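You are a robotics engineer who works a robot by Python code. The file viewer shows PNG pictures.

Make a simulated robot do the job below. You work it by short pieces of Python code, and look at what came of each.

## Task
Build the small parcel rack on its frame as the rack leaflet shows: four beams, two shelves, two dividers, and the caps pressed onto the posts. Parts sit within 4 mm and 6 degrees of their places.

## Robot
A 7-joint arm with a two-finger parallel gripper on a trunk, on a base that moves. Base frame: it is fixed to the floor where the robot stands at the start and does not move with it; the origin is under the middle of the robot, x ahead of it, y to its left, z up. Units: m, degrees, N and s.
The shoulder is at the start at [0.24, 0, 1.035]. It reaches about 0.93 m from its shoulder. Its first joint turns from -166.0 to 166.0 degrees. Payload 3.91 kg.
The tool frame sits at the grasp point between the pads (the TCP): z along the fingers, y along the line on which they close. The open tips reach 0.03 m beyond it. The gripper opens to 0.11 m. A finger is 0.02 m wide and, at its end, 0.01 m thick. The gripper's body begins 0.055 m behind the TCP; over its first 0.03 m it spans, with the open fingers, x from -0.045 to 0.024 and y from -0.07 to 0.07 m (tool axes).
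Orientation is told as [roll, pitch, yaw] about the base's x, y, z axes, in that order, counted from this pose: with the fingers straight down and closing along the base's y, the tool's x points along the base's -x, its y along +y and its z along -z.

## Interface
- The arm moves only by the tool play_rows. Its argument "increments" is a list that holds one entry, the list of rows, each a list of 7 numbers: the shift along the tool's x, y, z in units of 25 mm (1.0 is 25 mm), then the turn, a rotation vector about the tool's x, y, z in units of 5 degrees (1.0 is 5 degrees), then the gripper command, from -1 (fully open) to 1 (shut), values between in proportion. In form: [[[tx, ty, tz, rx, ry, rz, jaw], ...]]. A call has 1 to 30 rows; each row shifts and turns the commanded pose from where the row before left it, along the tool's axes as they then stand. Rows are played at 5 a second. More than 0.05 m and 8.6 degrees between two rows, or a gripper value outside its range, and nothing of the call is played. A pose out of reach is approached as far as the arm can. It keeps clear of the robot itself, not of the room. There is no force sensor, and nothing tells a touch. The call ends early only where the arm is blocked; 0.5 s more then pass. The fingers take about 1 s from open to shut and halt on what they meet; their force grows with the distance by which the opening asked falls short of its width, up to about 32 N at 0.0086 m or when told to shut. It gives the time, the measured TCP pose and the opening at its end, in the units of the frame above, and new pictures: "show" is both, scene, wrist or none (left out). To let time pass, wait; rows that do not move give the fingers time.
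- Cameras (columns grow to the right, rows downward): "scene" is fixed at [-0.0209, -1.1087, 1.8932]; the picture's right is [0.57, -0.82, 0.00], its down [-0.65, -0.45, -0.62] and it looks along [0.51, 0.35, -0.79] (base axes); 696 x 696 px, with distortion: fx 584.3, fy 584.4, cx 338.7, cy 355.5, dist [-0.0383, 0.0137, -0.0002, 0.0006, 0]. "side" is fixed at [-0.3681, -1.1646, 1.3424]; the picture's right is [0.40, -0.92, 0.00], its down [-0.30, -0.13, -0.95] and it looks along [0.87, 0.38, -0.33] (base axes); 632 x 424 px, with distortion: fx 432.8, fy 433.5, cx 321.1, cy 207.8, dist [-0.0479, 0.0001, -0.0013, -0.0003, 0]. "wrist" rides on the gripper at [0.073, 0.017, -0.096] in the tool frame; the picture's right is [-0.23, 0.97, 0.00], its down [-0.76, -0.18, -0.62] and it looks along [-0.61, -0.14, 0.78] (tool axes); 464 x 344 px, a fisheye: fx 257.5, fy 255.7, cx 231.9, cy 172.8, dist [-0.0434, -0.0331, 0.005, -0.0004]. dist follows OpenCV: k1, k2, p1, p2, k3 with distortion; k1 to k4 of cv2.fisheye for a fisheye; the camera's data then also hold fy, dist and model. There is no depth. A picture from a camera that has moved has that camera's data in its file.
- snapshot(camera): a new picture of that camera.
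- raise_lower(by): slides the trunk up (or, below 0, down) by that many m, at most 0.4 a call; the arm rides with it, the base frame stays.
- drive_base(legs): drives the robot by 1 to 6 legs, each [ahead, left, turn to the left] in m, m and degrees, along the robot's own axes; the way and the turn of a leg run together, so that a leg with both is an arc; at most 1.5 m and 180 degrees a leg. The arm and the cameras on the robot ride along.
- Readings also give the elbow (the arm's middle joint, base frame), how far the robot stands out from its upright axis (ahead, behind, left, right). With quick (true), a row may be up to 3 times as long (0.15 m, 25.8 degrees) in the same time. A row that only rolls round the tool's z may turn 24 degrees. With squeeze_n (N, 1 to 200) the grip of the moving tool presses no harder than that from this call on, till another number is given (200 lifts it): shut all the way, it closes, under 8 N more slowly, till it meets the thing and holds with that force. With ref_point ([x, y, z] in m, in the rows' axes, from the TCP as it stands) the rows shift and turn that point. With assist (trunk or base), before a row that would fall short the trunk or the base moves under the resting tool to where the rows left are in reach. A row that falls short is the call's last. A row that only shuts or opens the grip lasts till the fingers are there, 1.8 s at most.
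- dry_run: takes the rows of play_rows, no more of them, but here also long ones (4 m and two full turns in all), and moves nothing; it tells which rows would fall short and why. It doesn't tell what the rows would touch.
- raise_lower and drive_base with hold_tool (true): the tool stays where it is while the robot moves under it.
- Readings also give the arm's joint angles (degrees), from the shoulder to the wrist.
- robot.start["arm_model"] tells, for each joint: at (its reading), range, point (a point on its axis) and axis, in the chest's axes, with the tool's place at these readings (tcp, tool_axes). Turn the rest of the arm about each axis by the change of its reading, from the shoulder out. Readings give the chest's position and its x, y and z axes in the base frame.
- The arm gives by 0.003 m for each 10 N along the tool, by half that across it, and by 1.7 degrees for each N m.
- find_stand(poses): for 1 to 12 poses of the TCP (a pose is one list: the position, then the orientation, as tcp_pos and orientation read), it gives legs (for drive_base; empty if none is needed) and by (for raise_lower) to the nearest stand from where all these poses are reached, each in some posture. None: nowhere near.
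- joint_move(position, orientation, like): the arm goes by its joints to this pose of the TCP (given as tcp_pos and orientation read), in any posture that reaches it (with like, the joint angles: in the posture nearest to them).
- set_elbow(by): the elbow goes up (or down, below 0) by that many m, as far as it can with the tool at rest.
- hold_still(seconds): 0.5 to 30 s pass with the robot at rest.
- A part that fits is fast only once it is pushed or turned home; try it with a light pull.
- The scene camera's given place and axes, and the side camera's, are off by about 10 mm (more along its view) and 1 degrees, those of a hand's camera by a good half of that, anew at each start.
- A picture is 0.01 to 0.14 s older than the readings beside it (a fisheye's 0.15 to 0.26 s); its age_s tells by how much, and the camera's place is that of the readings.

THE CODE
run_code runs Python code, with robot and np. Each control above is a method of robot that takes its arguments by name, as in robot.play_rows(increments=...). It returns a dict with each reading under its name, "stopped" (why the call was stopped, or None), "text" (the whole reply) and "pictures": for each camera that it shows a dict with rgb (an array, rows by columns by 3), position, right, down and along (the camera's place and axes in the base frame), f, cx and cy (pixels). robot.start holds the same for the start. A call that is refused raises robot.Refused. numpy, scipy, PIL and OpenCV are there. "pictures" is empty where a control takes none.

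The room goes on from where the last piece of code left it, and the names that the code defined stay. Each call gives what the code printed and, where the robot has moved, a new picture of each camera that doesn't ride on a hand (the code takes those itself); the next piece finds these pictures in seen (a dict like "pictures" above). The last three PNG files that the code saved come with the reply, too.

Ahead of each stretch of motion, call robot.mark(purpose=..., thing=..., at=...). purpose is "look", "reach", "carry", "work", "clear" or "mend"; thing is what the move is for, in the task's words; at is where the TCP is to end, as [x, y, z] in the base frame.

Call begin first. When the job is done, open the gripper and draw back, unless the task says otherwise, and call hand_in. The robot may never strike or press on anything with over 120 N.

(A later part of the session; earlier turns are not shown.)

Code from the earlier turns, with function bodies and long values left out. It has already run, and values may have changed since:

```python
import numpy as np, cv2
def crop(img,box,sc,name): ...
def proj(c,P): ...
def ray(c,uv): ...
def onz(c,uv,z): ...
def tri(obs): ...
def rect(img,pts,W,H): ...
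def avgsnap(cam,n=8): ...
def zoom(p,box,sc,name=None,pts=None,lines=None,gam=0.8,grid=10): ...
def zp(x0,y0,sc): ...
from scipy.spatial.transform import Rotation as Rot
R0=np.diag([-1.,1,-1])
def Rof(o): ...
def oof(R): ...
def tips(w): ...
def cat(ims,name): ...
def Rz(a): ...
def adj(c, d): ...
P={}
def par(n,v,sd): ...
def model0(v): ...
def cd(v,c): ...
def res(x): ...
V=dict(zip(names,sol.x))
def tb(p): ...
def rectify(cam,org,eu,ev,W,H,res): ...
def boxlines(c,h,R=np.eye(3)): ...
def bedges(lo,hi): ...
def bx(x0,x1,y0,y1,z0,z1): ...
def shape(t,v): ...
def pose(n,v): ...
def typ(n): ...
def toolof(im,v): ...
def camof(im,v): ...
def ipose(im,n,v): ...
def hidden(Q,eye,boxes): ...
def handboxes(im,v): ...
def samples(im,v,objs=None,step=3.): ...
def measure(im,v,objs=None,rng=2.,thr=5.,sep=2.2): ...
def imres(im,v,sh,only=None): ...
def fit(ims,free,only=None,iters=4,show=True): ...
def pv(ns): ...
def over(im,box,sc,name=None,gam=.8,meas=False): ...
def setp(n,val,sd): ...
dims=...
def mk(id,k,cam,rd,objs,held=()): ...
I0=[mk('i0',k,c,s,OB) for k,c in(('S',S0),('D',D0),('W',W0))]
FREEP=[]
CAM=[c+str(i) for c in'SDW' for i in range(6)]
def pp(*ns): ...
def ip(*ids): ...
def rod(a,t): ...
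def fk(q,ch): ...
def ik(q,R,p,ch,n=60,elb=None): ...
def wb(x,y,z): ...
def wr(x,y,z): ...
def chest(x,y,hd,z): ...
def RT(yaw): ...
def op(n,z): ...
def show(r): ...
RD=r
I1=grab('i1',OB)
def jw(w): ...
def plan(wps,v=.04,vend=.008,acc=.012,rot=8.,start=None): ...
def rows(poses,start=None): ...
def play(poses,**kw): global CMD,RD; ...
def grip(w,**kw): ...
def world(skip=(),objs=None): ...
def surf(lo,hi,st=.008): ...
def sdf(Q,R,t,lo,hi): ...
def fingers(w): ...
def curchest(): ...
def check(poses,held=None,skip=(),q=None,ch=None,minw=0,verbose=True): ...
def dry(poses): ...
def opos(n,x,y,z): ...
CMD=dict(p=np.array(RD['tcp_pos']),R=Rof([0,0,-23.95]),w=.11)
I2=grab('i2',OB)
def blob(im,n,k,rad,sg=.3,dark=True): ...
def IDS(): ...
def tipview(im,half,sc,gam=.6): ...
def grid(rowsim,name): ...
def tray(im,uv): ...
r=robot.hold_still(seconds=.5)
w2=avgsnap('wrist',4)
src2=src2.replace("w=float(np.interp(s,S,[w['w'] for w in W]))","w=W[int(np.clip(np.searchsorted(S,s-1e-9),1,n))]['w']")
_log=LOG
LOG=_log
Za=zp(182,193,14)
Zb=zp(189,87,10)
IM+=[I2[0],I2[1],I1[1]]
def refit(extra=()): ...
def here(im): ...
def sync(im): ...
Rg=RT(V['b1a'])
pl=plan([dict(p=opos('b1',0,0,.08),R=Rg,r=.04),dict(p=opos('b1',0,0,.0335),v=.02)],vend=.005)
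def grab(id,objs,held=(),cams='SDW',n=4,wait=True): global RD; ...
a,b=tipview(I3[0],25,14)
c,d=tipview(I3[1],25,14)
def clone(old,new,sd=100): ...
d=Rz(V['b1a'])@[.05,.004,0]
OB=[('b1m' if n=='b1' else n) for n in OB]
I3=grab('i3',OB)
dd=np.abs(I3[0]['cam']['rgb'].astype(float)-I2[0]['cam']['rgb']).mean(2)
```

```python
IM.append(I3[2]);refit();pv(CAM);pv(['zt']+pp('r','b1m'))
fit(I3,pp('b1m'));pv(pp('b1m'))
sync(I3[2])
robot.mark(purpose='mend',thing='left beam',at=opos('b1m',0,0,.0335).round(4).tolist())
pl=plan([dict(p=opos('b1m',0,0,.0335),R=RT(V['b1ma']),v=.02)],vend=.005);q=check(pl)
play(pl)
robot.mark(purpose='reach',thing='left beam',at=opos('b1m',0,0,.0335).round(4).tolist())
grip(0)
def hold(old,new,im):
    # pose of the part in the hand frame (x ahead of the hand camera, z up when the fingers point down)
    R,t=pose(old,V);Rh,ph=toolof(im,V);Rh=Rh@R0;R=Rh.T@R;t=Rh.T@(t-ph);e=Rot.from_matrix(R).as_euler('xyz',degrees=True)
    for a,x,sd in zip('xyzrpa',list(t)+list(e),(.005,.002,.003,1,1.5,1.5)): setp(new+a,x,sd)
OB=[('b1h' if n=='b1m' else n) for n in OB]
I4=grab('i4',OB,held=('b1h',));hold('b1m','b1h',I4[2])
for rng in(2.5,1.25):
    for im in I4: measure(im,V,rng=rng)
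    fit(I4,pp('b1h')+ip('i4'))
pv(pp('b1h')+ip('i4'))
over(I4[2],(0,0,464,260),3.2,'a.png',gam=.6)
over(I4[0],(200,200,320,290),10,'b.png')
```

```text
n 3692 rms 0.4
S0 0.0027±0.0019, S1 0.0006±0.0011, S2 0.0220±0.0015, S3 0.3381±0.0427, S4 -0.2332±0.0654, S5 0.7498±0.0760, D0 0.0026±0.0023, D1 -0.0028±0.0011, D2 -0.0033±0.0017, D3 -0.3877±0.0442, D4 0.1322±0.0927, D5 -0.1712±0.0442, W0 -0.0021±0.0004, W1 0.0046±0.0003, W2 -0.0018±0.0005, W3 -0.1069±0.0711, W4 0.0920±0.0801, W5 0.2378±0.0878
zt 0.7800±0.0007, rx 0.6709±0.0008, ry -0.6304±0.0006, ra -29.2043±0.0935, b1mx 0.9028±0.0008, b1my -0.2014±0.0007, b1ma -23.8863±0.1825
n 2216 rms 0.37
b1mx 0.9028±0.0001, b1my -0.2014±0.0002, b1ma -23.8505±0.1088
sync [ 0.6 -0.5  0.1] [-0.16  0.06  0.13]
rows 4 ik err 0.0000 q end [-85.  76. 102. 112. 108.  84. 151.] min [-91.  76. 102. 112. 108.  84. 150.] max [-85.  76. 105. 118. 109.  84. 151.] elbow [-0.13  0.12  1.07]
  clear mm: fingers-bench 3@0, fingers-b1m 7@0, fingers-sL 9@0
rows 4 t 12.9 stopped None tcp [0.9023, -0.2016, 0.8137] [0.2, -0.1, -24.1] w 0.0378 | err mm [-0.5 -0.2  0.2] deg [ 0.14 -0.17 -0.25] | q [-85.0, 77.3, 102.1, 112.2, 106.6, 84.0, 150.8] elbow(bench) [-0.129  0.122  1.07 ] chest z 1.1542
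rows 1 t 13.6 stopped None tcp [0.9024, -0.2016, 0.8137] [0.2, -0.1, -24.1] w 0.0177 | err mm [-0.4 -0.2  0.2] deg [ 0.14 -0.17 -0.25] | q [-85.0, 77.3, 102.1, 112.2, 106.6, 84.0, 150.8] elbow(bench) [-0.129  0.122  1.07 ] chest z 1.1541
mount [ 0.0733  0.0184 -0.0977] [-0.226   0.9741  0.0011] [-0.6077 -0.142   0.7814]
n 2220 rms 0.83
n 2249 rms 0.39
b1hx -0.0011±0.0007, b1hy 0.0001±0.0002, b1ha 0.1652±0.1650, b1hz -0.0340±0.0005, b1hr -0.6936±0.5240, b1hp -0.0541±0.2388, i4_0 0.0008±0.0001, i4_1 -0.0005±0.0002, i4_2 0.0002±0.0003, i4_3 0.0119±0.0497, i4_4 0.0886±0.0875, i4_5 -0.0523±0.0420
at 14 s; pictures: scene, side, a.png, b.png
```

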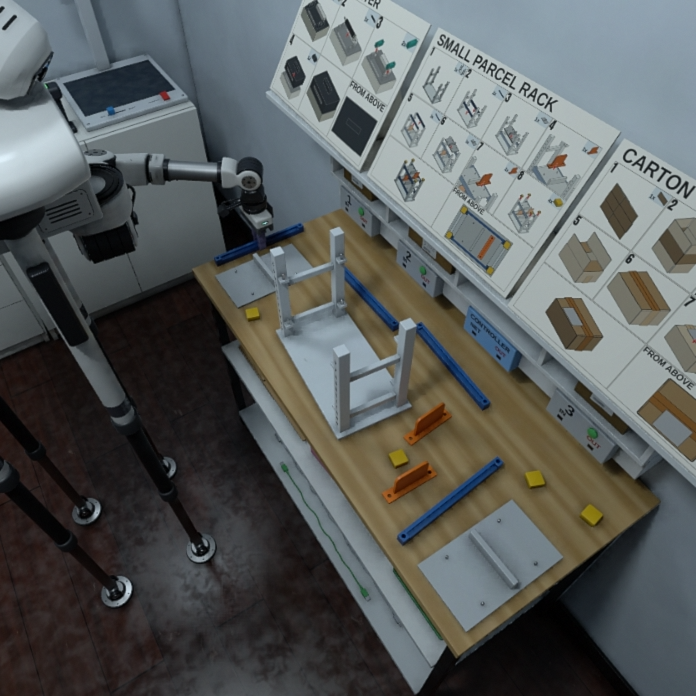

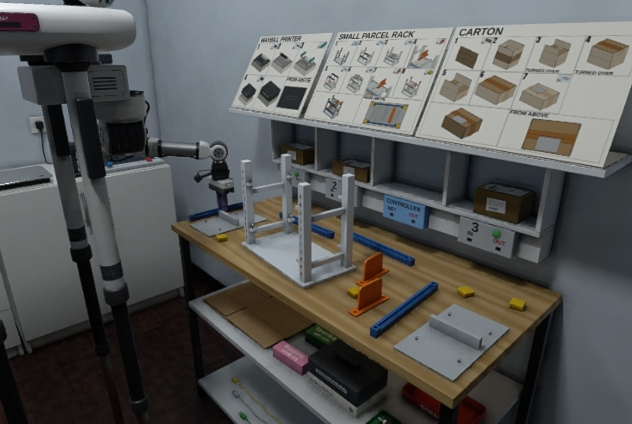

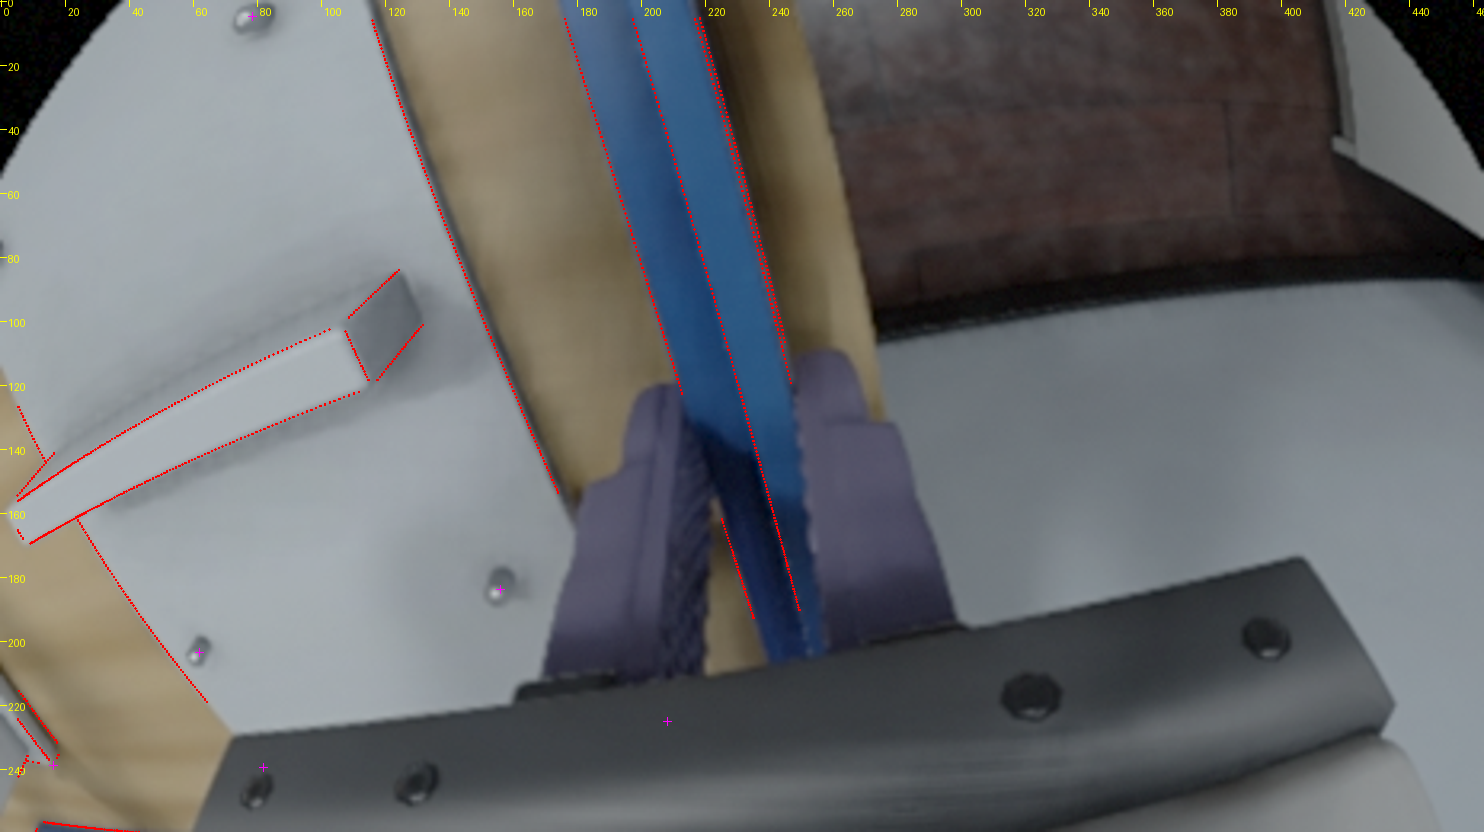

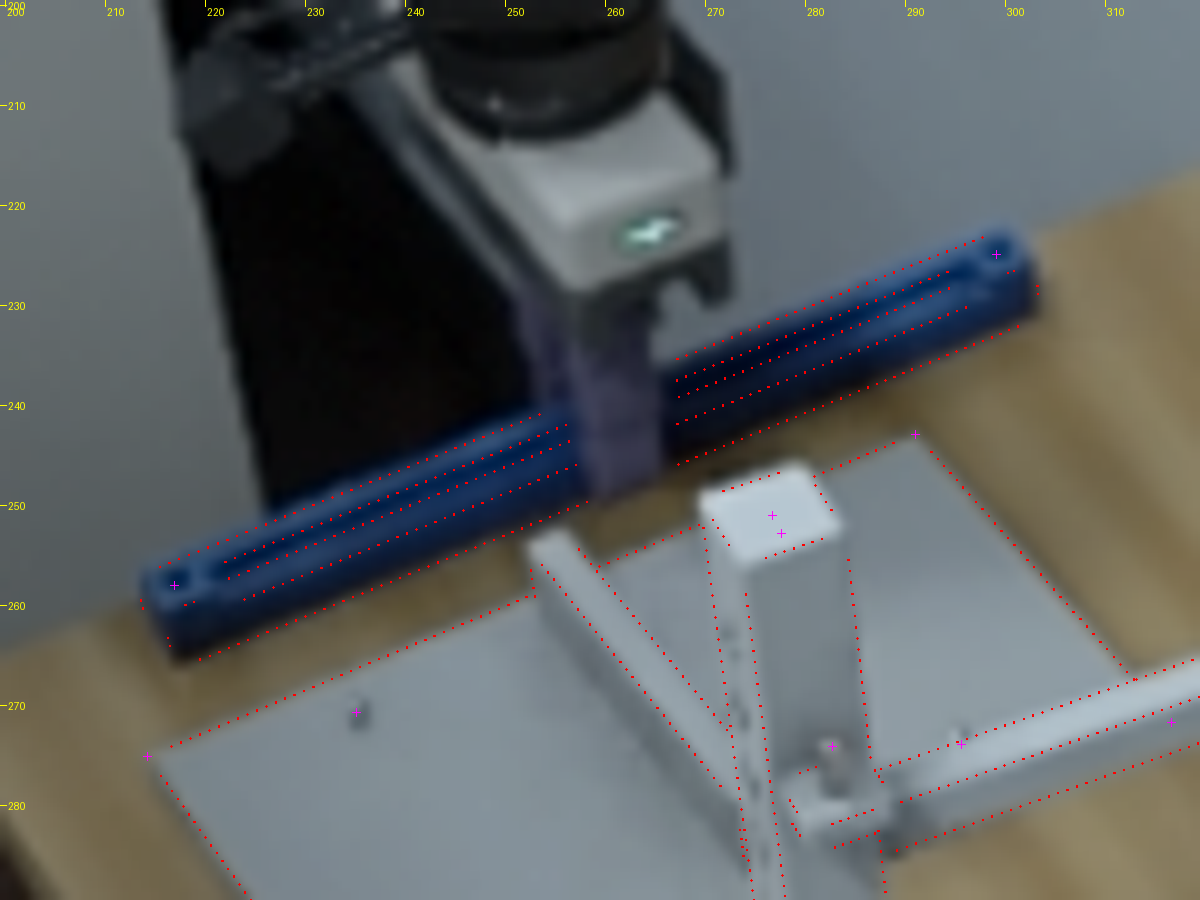

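```python
print([round(P[n][2],4) for n in pp('b1h')])
P['b1hx'][1]=.0003;fit(I4,pp('b1h')+ip('i4'));pv(pp('b1h'))
def heldof(n):
    R,t=pose(n,V);return n,R0@R,R0@t
def tcpfor(n,R,t):
    # tool pose that puts held part n at (R,t)
    _,Rh,th=heldof(n);Rt_=R@Rh.T;return dict(p=t-Rt_@th,R=Rt_)
def world2(f):
    def g(skip=(),objs=None): return f(tuple(skip)+tuple(n for n in OB if n.endswith('h')),objs)
    return g
world=world2(world)
sync(I4[2])
ra=V['ra'];Rf=Rz(ra+90)
pre=tcpfor('b1h',Rf,wr(-.105,0,.090))
wps=[dict(p=CMD['p']+[0,0,.075],r=.04),dict(p=wb(.03,-.2,.93),R=RT(ra+70),r=.1),dict(p=wr(-.135,.10,.135),R=pre['R'],r=.06),dict(pre,v=.025)]
pl=plan(wps)
fin=tcpfor('b1h',Rf,wr(-.07,0,.066))
pl2=plan([dict(tcpfor('b1h',Rf,wr(-.07,0,.088)),r=.002,v=.01),dict(fin,v=.005)],start=pl[-1])
q=check(pl,held=heldof('b1h'),minw=.018);check(pl2,held=heldof('b1h'),minw=.018,q=q)
for ez in(1.2,1.27):
    q1,e,pt=ik(RD['joint angles'],CMD['R'],CMD['p'],curchest(),elb=ez);print(ez,q1.round(),e)
    q=check(pl,held=heldof('b1h'),minw=.018,q=q1);check(pl2,held=heldof('b1h'),minw=.018,q=q)
```

```text
[np.float64(0.0002), np.float64(0.0002), np.float64(0.2491), np.float64(-0.0337), np.float64(-0.1996), np.float64(0.1009)]
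n 2249 rms 0.4
b1hx 0.0001±0.0003, b1hy 0.0001±0.0002, b1ha 0.1935±0.1670, b1hz -0.0341±0.0005, b1hr -0.6538±0.5260, b1hp -0.0482±0.2398
sync [ 0.4 -0.7  0.5] [ 0.16 -0.08 -0.29]
rows 20 ik err 0.0314 q end [-17.  61.  83. 128. 109. 112. -11.] min [-89.  60.  83. 113.  98.  85. -11.] max [-17.  82. 100. 147. 109. 115. 151.] elbow [ 0.12 -0.16  0.98]
  clear mm: forearm-r -36@19, body-r -4@14, wrist-r 13@13, held-r 15@19, held-bench 16@0, fingers-bench 21@0, fingers-sL 26@0, fingers-r 31@13, held-sL 33@0
rows 8 ik err 0.0000 q end [-18.  61.  85. 123. 112. 109.  -4.] min [-18.  61.  82. 123. 109. 109.  -9.] max [-17.  62.  85. 127. 112. 112.  -4.] elbow [ 0.12 -0.16  0.98]
  clear mm: forearm-r -49@7, held-r -1@5, body-r 23@2
1.2 [-76. 100. 119. 112.  91.  60. 147.] 9.959779564080392e-07
rows 20 ik err 0.0314 q end [-14. 104. 105. 128.  87.  70. -17.] min [-82. 102. 103. 113.  84.  60. -17.] max [-14. 116. 117. 147.  90.  70. 148.] elbow [ 0.16 -0.17  1.23]
  clear mm: body-r -4@14, wrist-r 13@13, held-r 15@19, held-bench 16@0, fingers-bench 21@0, fingers-sL 26@0, fingers-r 31@13, held-sL 33@0, forearm-r 38@12
rows 8 ik err 0.0000 q end [-14. 101. 108. 123.  89.  69. -11.] min [-15. 101. 105. 123.  86.  69. -15.] max [-14. 104. 108. 127.  89.  70. -11.] elbow [ 0.16 -0.17  1.21]
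  clear mm: held-r -1@5, body-r 23@2, forearm-r 36@7
1.27 [-67. 112. 131. 112.  80.  45. 148.] 1.6507066954193626e-06
rows 20 ik err 0.0314 q end [ -9. 116. 112. 128.  80.  57. -15.] min [-79. 114. 109. 113.  72.  46. -15.] max [ -9. 124. 130. 147.  85.  57. 151.] elbow [ 0.14 -0.2   1.3 ]
  clear mm: body-r -4@14, wrist-r 13@13, held-r 15@19, held-bench 16@0, fingers-bench 21@0, fingers-sL 26@0, fingers-r 31@13, held-sL 33@0, forearm-r 38@12
rows 8 ik err 0.0000 q end [ -9. 113. 116. 123.  82.  57. -10.] min [-10. 113. 113. 123.  79.  57. -13.] max [ -9. 115. 116. 127.  82.  58.  -9.] elbow [ 0.15 -0.2   1.28]
  clear mm: held-r -1@5, body-r 23@2
at 14 s; pictures: none, as the robot has not moved
```

```python
top=tcpfor('b1h',Rf,wr(-.02,0,.30))
wps=[dict(p=CMD['p']+[0,0,.10],r=.06),dict(p=wb(.15,-.14,1.135),R=RT(ra+45),r=.12),dict(p=wr(-.02,.12,.355),R=top['R'],r=.08),top]
pl=plan(wps)
pre=tcpfor('b1h',Rf,wr(-.035,0,.089))
pl2=plan([dict(pre,v=.03)],start=pl[-1])
q=check(pl,held=heldof('b1h'),minw=.018);check(pl2,held=heldof('b1h'),minw=.018,q=q)
for ez in(1.2,1.27):
    q1,e,pt=ik(RD['joint angles'],CMD['R'],CMD['p'],curchest(),elb=ez);print(ez,q1.round(),e)
    q=check(pl,held=heldof('b1h'),minw=.018,q=q1);check(pl2,held=heldof('b1h'),minw=.018,q=q)
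dry(pl)
```

```text
rows 20 ik err 0.0000 q end [-21. 124.  87. 110.  56.  81.   8.] min [-85.  78.  67. 110.  56.  81.   8.] max [-21. 124. 100. 126. 105. 101. 151.] elbow [ 0.1  -0.15  1.36]
  clear mm: held-bench 16@0, fingers-bench 20@0, fingers-sL 26@0, held-sL 32@0, held-r 39@19
rows 9 ik err 0.0000 q end [-12. 111. 111. 118.  79.  62.  -3.] min [-20. 111.  89. 111.  58.  62.  -3.] max [-12. 123. 111. 118.  79.  80.   8.] elbow [ 0.15 -0.18  1.27]
  clear mm: held-r 8@4, body-r 24@8
1.2 [-76. 100. 119. 112.  91.  60. 147.] 9.959779564080392e-07
rows 20 ik err 0.0000 q end [-21. 124.  87. 110.  56.  81.   8.] min [-86. 102.  73. 110.  53.  61.   8.] max [-21. 124. 117. 126.  89.  83. 148.] elbow [ 0.1  -0.15  1.36]
  clear mm: held-bench 16@0, fingers-bench 20@0, fingers-sL 26@0, held-sL 32@0, held-r 39@19
rows 9 ik err 0.0000 q end [-12. 111. 111. 118.  79.  62.  -3.] min [-20. 111.  89. 111.  58.  62.  -3.] max [-12. 123. 111. 118.  79.  80.   8.] elbow [ 0.15 -0.18  1.27]
  clear mm: held-r 8@4, body-r 24@8
1.27 [-67. 112. 131. 112.  80.  45. 148.] 1.6507066954193626e-06
rows 20 ik err 0.0000 q end [-21. 124.  87. 110.  56.  81.   8.] min [-86. 114.  73. 110.  53.  46.   8.] max [-21. 124. 130. 126.  78.  83. 152.] elbow [ 0.1  -0.15  1.36]
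  clear mm: held-bench 16@0, fingers-bench 20@0, fingers-sL 26@0, held-sL 32@0, held-r 39@19
rows 9 ik err 0.0000 q end [-12. 111. 111. 118.  79.  62.  -3.] min [-20. 111.  89. 111.  58.  62.  -3.] max [-12. 123. 111. 118.  79.  80.   8.] elbow [ 0.15 -0.18  1.27]
  clear mm: held-r 8@4, body-r 24@8
dry: every row is in reach
at 14 s; pictures: scene, side
```

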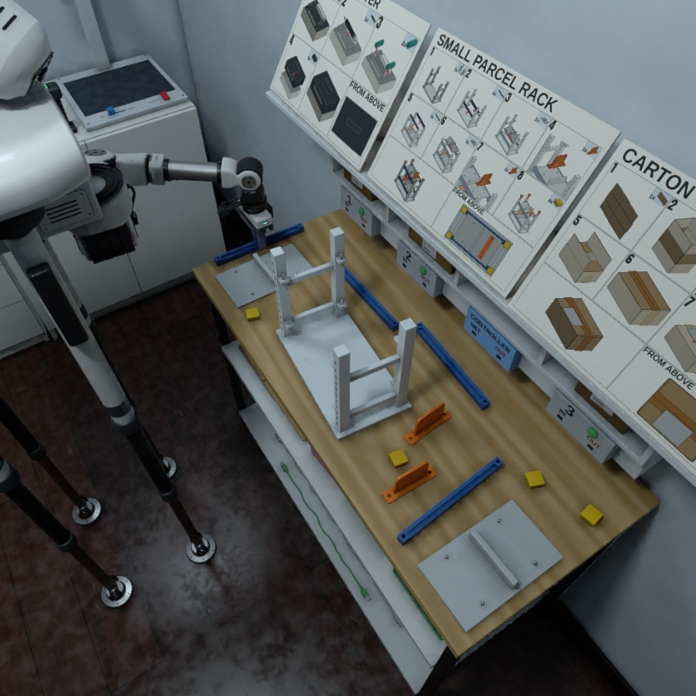

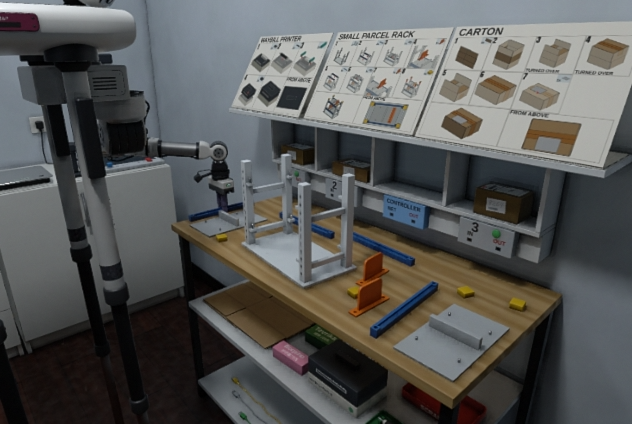

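```python
top=tcpfor('b1h',Rf,wr(-.015,.06,.305))
wps=[dict(p=CMD['p']+[0,0,.10],r=.06),dict(p=wb(.15,-.14,1.13),R=RT(ra+45),r=.12),top]
pl=plan(wps);q=check(pl,held=heldof('b1h'),minw=.018)
robot.mark(purpose='carry',thing='lower front beam',at=fin['p'].round(4).tolist())
play(pl)
I5=grab('i5',OB,held=('b1h',))
over(I5[2],(0,0,464,260),3.2,'a.png',gam=.7)
over(I5[0],(220,150,430,440),5,'b.png')
```

```text
rows 18 ik err 0.0000 q end [-32. 122.  83. 115.  57.  83.  12.] min [-85.  78.  68. 113.  57.  83.  12.] max [-32. 122. 100. 126. 105. 101. 151.] elbow [ 0.08 -0.09  1.35]
  clear mm: held-bench 17@0, fingers-bench 21@0, fingers-sL 26@0, held-sL 33@0, held-r 36@12
rows 18 t 18.2 stopped None tcp [0.6858, -0.5732, 1.1176] [0.7, -0.2, 60.7] w 0.0175 | err mm [-1.7 -2.1 -1.4] deg [ 0.24 -0.08  0.1 ] | q [-28.7, 110.4, 76.0, 114.6, 64.9, 93.7, 6.4] elbow(bench) [ 0.114 -0.09   1.286] chest z 1.1543
mount [ 0.071   0.0182 -0.0989] [-2.286e-01  9.735e-01  2.000e-04] [-0.6041 -0.142   0.7841]
at 19 s; pictures: scene, side, a.png, b.png
```

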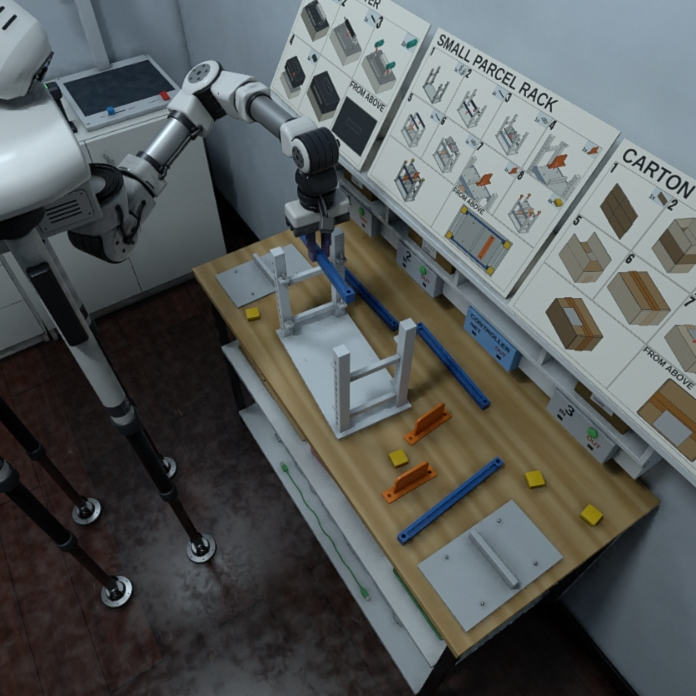

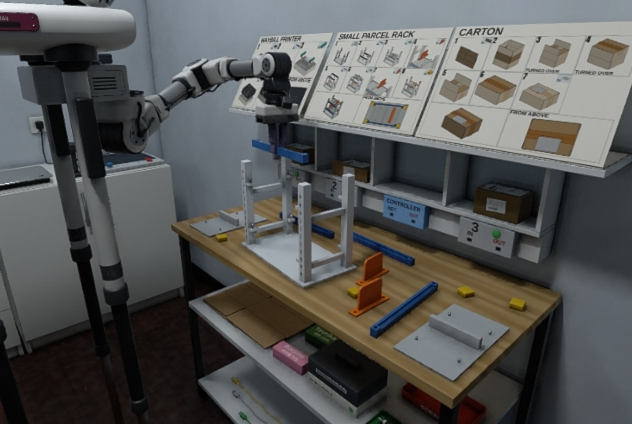

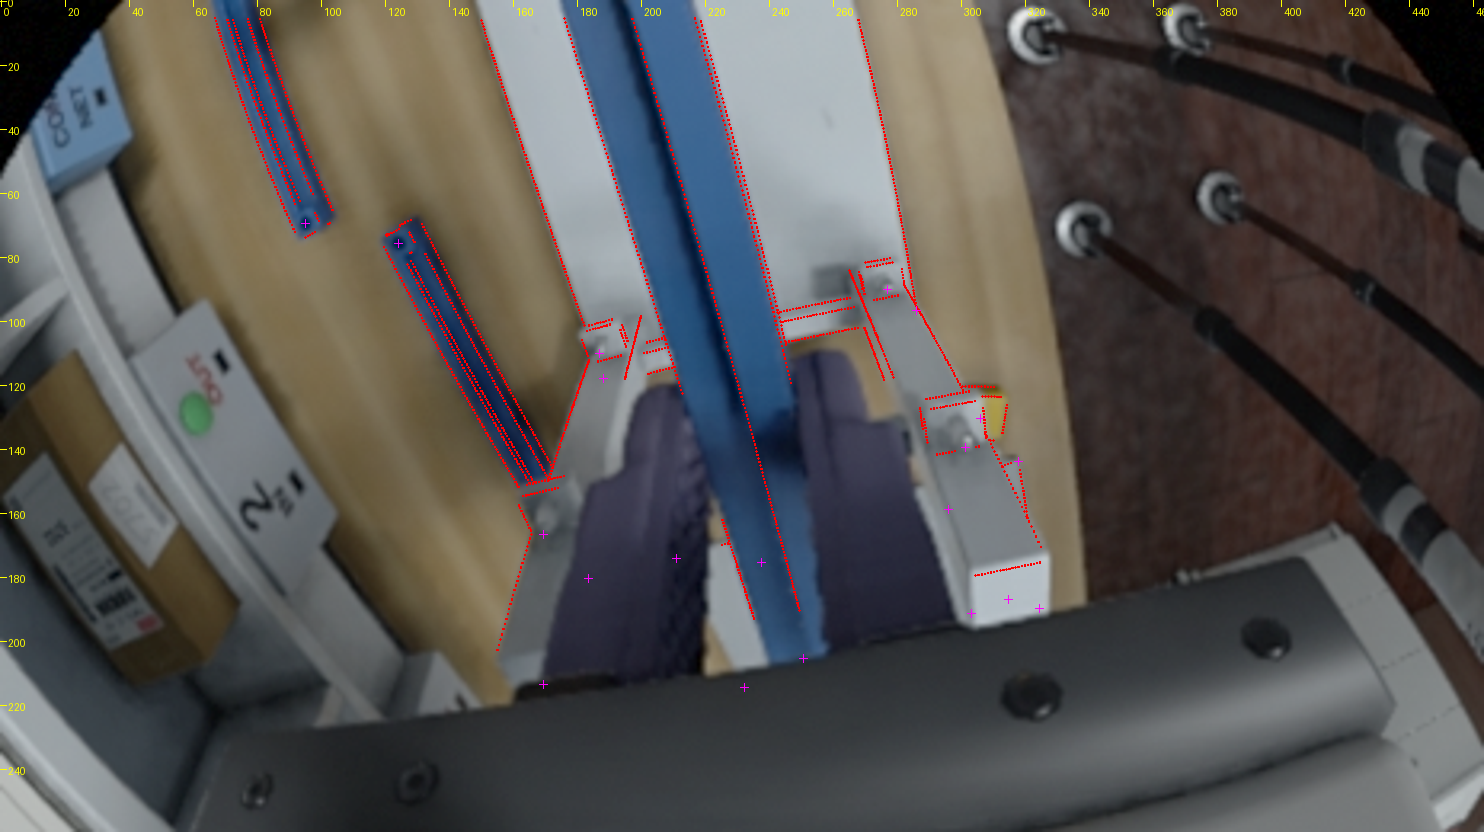

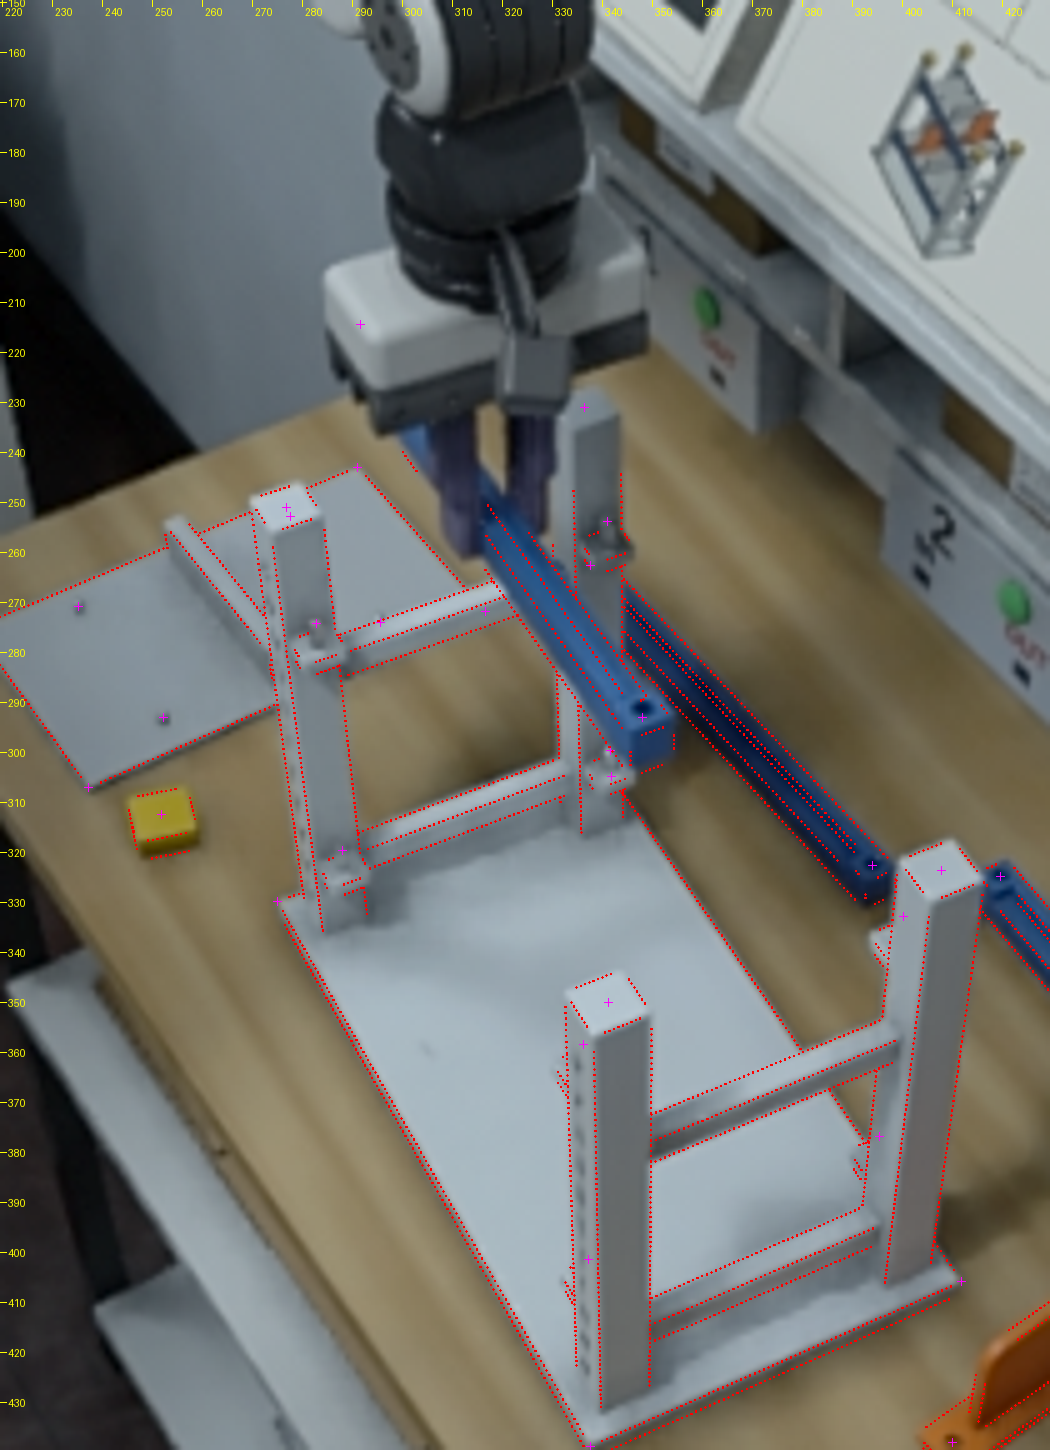

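```python
for id in('i0','i1','i2','i3','i4','i5'):
    for n in ip(id): P[n][1]=.001 if int(n[-1])<3 else .12
setp('b1hr',0,.3)
I5[0]['pts'][('b1h','h-')]=(zp(220,150,5)(642,708),.35)
for rng in(6,3,2):
    for im in I5: measure(im,V,rng=rng)
    fit(I5,ip('i5'))
blob(I5[0],'b1h','h-',3,.25)
pv(ip('i5'))
for im in I4[:2]+I5[:2]+I3[:2]: im['m']={k:m for k,m in im['m'].items() if k[:2]=='b1'};im['skip']=[n for n in im['objs'] if n[:2]!='b1']
IM+=I3[:2]+I4+I5
for it in range(2):
    refit()
    for im in I5+I4: measure(im,V,rng=1.25)
refit()
pv(CAM);pv(dims);pv(['zt']+pp('r','b1h','b2','sL'))
for id in IDS(): print(id,(np.array([V[n] for n in ip(id)])*[1e3,1e3,1e3,1,1,1]).round(2))
R,p=toolof(I5[0],V);print((p-CMD['p'])*1000,np.degrees(Rot.from_matrix(R@CMD['R'].T).as_rotvec()).round(2))
over(I5[2],(140,60,340,220),7,'a.png',gam=.7)
cat([over(I5[0],(290,225,370,315),9),over(I5[1],(240,125,320,195),10)],'b.png')
```

```text
n 2408 rms 1.65
n 2296 rms 1.03
n 2242 rms 0.51
i5 S b1h h- [348.02 291.19] moved [-0.27 -0.63]
i5_0 0.0014±0.0002, i5_1 0.0006±0.0002, i5_2 0.0015±0.0002, i5_3 -0.0218±0.0400, i5_4 0.1642±0.0382, i5_5 -0.0176±0.0410
n 4635 rms 0.42
n 4630 rms 0.4
n 4632 rms 0.4
S0 0.0024±0.0017, S1 0.0012±0.0010, S2 0.0224±0.0014, S3 0.3333±0.0369, S4 -0.2375±0.0606, S5 0.7934±0.0734, D0 0.0020±0.0022, D1 -0.0023±0.0010, D2 -0.0032±0.0016, D3 -0.3948±0.0423, D4 0.1462±0.0894, D5 -0.1427±0.0420, W0 -0.0022±0.0003, W1 0.0049±0.0003, W2 -0.0018±0.0005, W3 -0.0185±0.0632, W4 0.0936±0.0760, W5 0.2807±0.0829
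pu 0.0699±0.0001, pv 0.1499±0.0001, pw 0.0117±0.0001, ph 0.2740±0.0004, bu 0.0918±0.0002, bv 0.1722±0.0003, bh 0.0103±0.0002, k1 0.0658±0.0006, k2 0.2117±0.0005, kw 0.0101±0.0002, kv 0.1210±0.0003, kt 0.0070±0.0040, nv 0.1287±0.0003, nh 0.0138±0.0008, x1 0.0497±0.0002, x2 0.1798±0.0003, xw 0.0058±0.0001, xh 0.0070±0.0001, bL 0.1361±0.0002, bw 0.0090±0.0000, bH 0.0204±0.0002, bk 0.1200±0.0004, by 0.0011±0.0001, bs 0.0061±0.0003, bl 0.1282±0.0003, sl 0.1186±0.0002, sw 0.0699±0.0001, sh 0.0054±0.0002, qw 0.0055±0.0001, ql 0.0594±0.0002, qh 0.0324±0.0003, spl 0.0651±0.0003, spw 0.0500±0.0002, sph 0.0095±0.0004, dl 0.0600±0.0007, dw 0.0126±0.0005, dh 0.0047±0.0004, wl 0.0393±0.0004, wt 0.0028±0.0002, wh 0.0644±0.0008, cw 0.0156±0.0001, ch 0.0135±0.0002
zt 0.7795±0.0007, rx 0.6704±0.0007, ry -0.6305±0.0006, ra -29.2341±0.0915, b1hx 0.0002±0.0003, b1hy 0.0001±0.0003, b1ha 0.1689±0.1239, b1hz -0.0343±0.0006, b1hr -0.2465±0.2462, b1hp 0.1130±0.1553, b2x 0.8991±0.0007, b2y -0.5524±0.0007, b2a -113.2151±0.1793, sLx 0.8212±0.0005, sLy -0.2868±0.0005, sLa -23.3741±0.1100
i0 [ 0.2   0.02  0.23  0.04 -0.04 -0.01]
i1 [-0.52  0.17  0.61  0.02 -0.01  0.07]
i2 [-0.19 -0.59 -0.83 -0.02  0.01 -0.01]
i3 [-0.61  0.38 -0.82 -0.12  0.04 -0.02]
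i4 [ 0.21 -0.42 -0.03 -0.02  0.06 -0.02]
i5 [ 0.81  0.46  0.92  0.05  0.12 -0.03]
[-0.72054733 -1.37201334 -0.51504392] [0.29 0.04 0.07]
at 19 s; pictures: a.png, b.png
```

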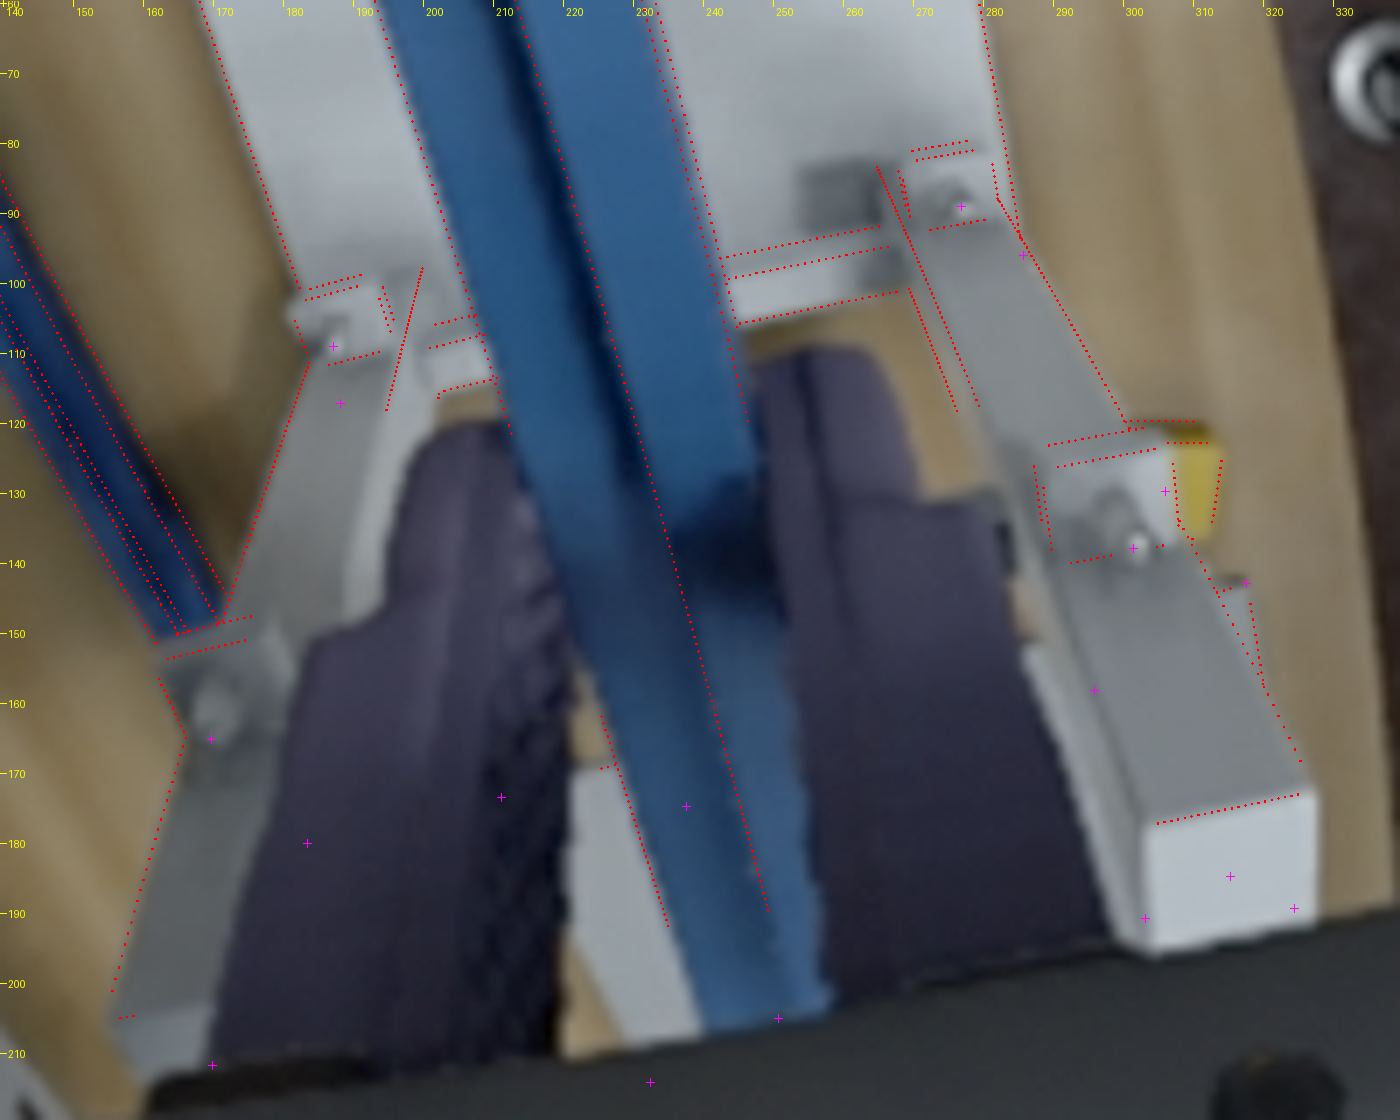

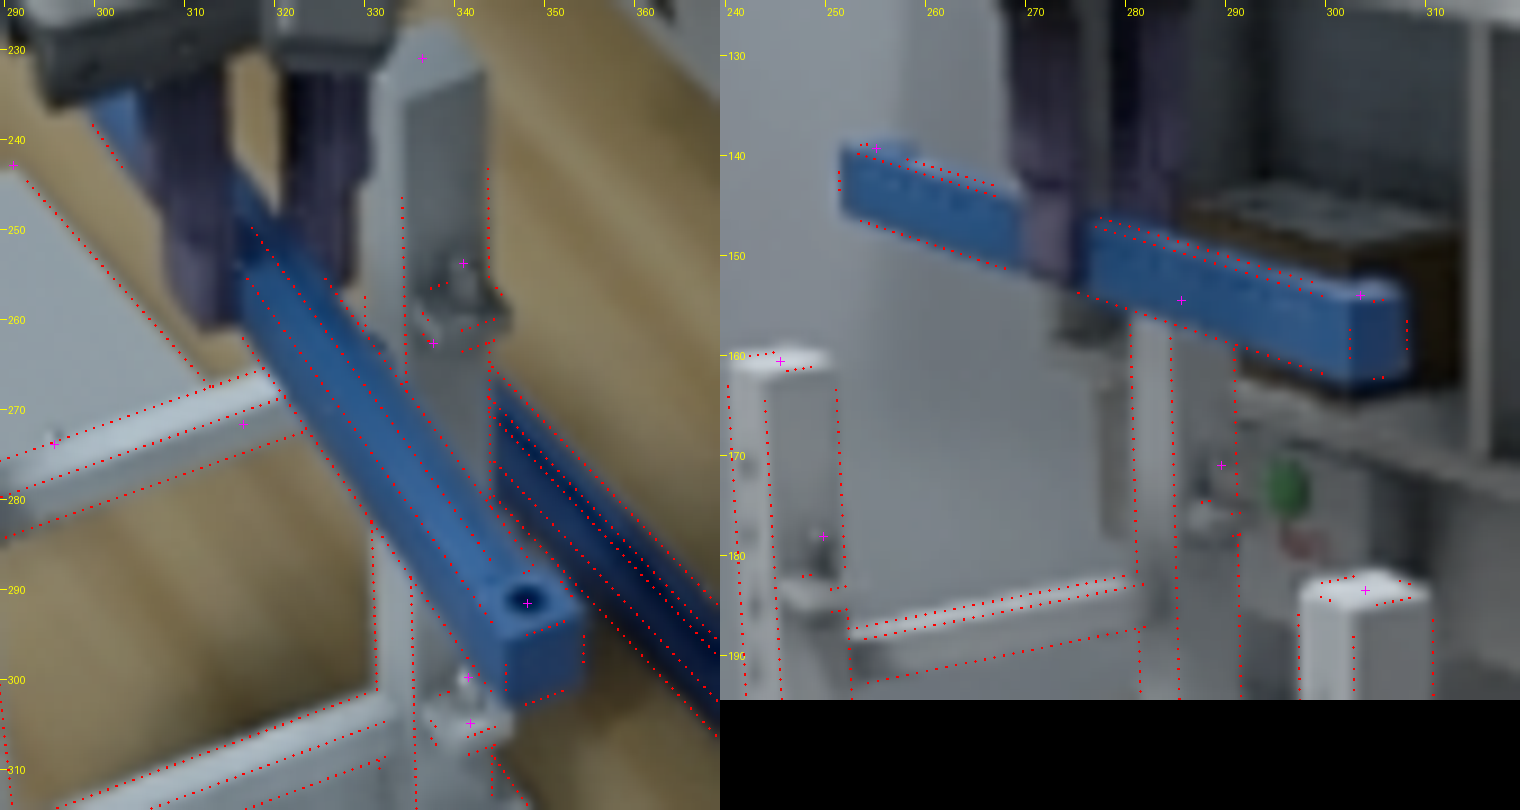

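```python
setp('b1hr',0,.2);sync(I5[2]);ra=V['ra'];Rf=Rz(ra+90)
pre=tcpfor('b1h',Rf,wr(-.04,0,.089))
pl=plan([dict(tcpfor('b1h',Rf,wr(-.02,0,.26)),r=.04),dict(tcpfor('b1h',Rf,wr(-.025,0,.14)),r=.04,v=.03),dict(pre,v=.025)],vend=.005)
q=check(pl,held=heldof('b1h'),minw=.018)
play(pl)
def rel(im,n):
    R,t=ipose(im,n,V);Rr,tr=pose('r',V);e=Rot.from_matrix(Rr.T@R).as_euler('xyz',degrees=True)
    print(n,'in rack frame mm',((Rr.T@(t-tr))*1000).round(1),'rpy',e.round(2))
def locate(I,extra=(),rngs=(3,2,1.25)):
    id=I[0]['id']
    for n in ip(id): P[n][1]=.001 if int(n[-1])<3 else .12
    for rng in rngs:
        for im in I: measure(im,V,rng=rng)
        fit(I,ip(id)+list(extra),show=rng==rngs[-1])
    pv(ip(id)+list(extra))
    R,p=toolof(I[0],V);print('true-cmd',((p-CMD['p'])*1000).round(1),np.degrees(Rot.from_matrix(R@CMD['R'].T).as_rotvec()).round(2))
I6=grab('i6',OB,held=('b1h',));locate(I6);rel(I6[0],'b1h')
over(I6[2],(0,0,464,260),3.2,'a.png',gam=.7)
cat([over(I6[0],(270,285,370,425),7),over(I6[1],(240,195,330,290),9)],'b.png')
```

```text
sync [-0.7 -1.4 -0.5] [0.29 0.04 0.07]
rows 10 ik err 0.0000 q end [-16.  98. 102. 119.  89.  76.  -7.] min [-27.  98.  78. 114.  66.  76.  -7.] max [-16. 110. 102. 119.  89.  92.   5.] elbow [ 0.16 -0.16  1.2 ]
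  clear mm: held-r 8@5, body-r 24@9
rows 10 t 21.0 stopped None tcp [0.6355, -0.6116, 0.9038] [0.0, 0.2, 60.5] w 0.0175 | err mm [ 0.1 -0.4  1.1] deg [-0.27  0.15 -0.1 ] | q [-16.2, 98.2, 102.1, 119.4, 88.9, 75.3, -6.6] elbow(bench) [ 0.163 -0.154  1.199] chest z 1.1543
mount [ 0.0711  0.018  -0.0975] [-2.272e-01  9.739e-01 -1.000e-04] [-0.6049 -0.141   0.7837]
n 2024 rms 0.37
i6_0 0.0004±0.0002, i6_1 0.0003±0.0003, i6_2 -0.0009±0.0002, i6_3 0.0510±0.0678, i6_4 0.2200±0.0565, i6_5 0.0293±0.0547
true-cmd [ 0.7 -0.1  0.6] [-0.23  0.15  0.03]
b1h in rack frame mm [-39.4   0.1  89.6] rpy [2.000e-02 2.800e-01 9.003e+01]
at 21 s; pictures: scene, side, a.png, b.png
```

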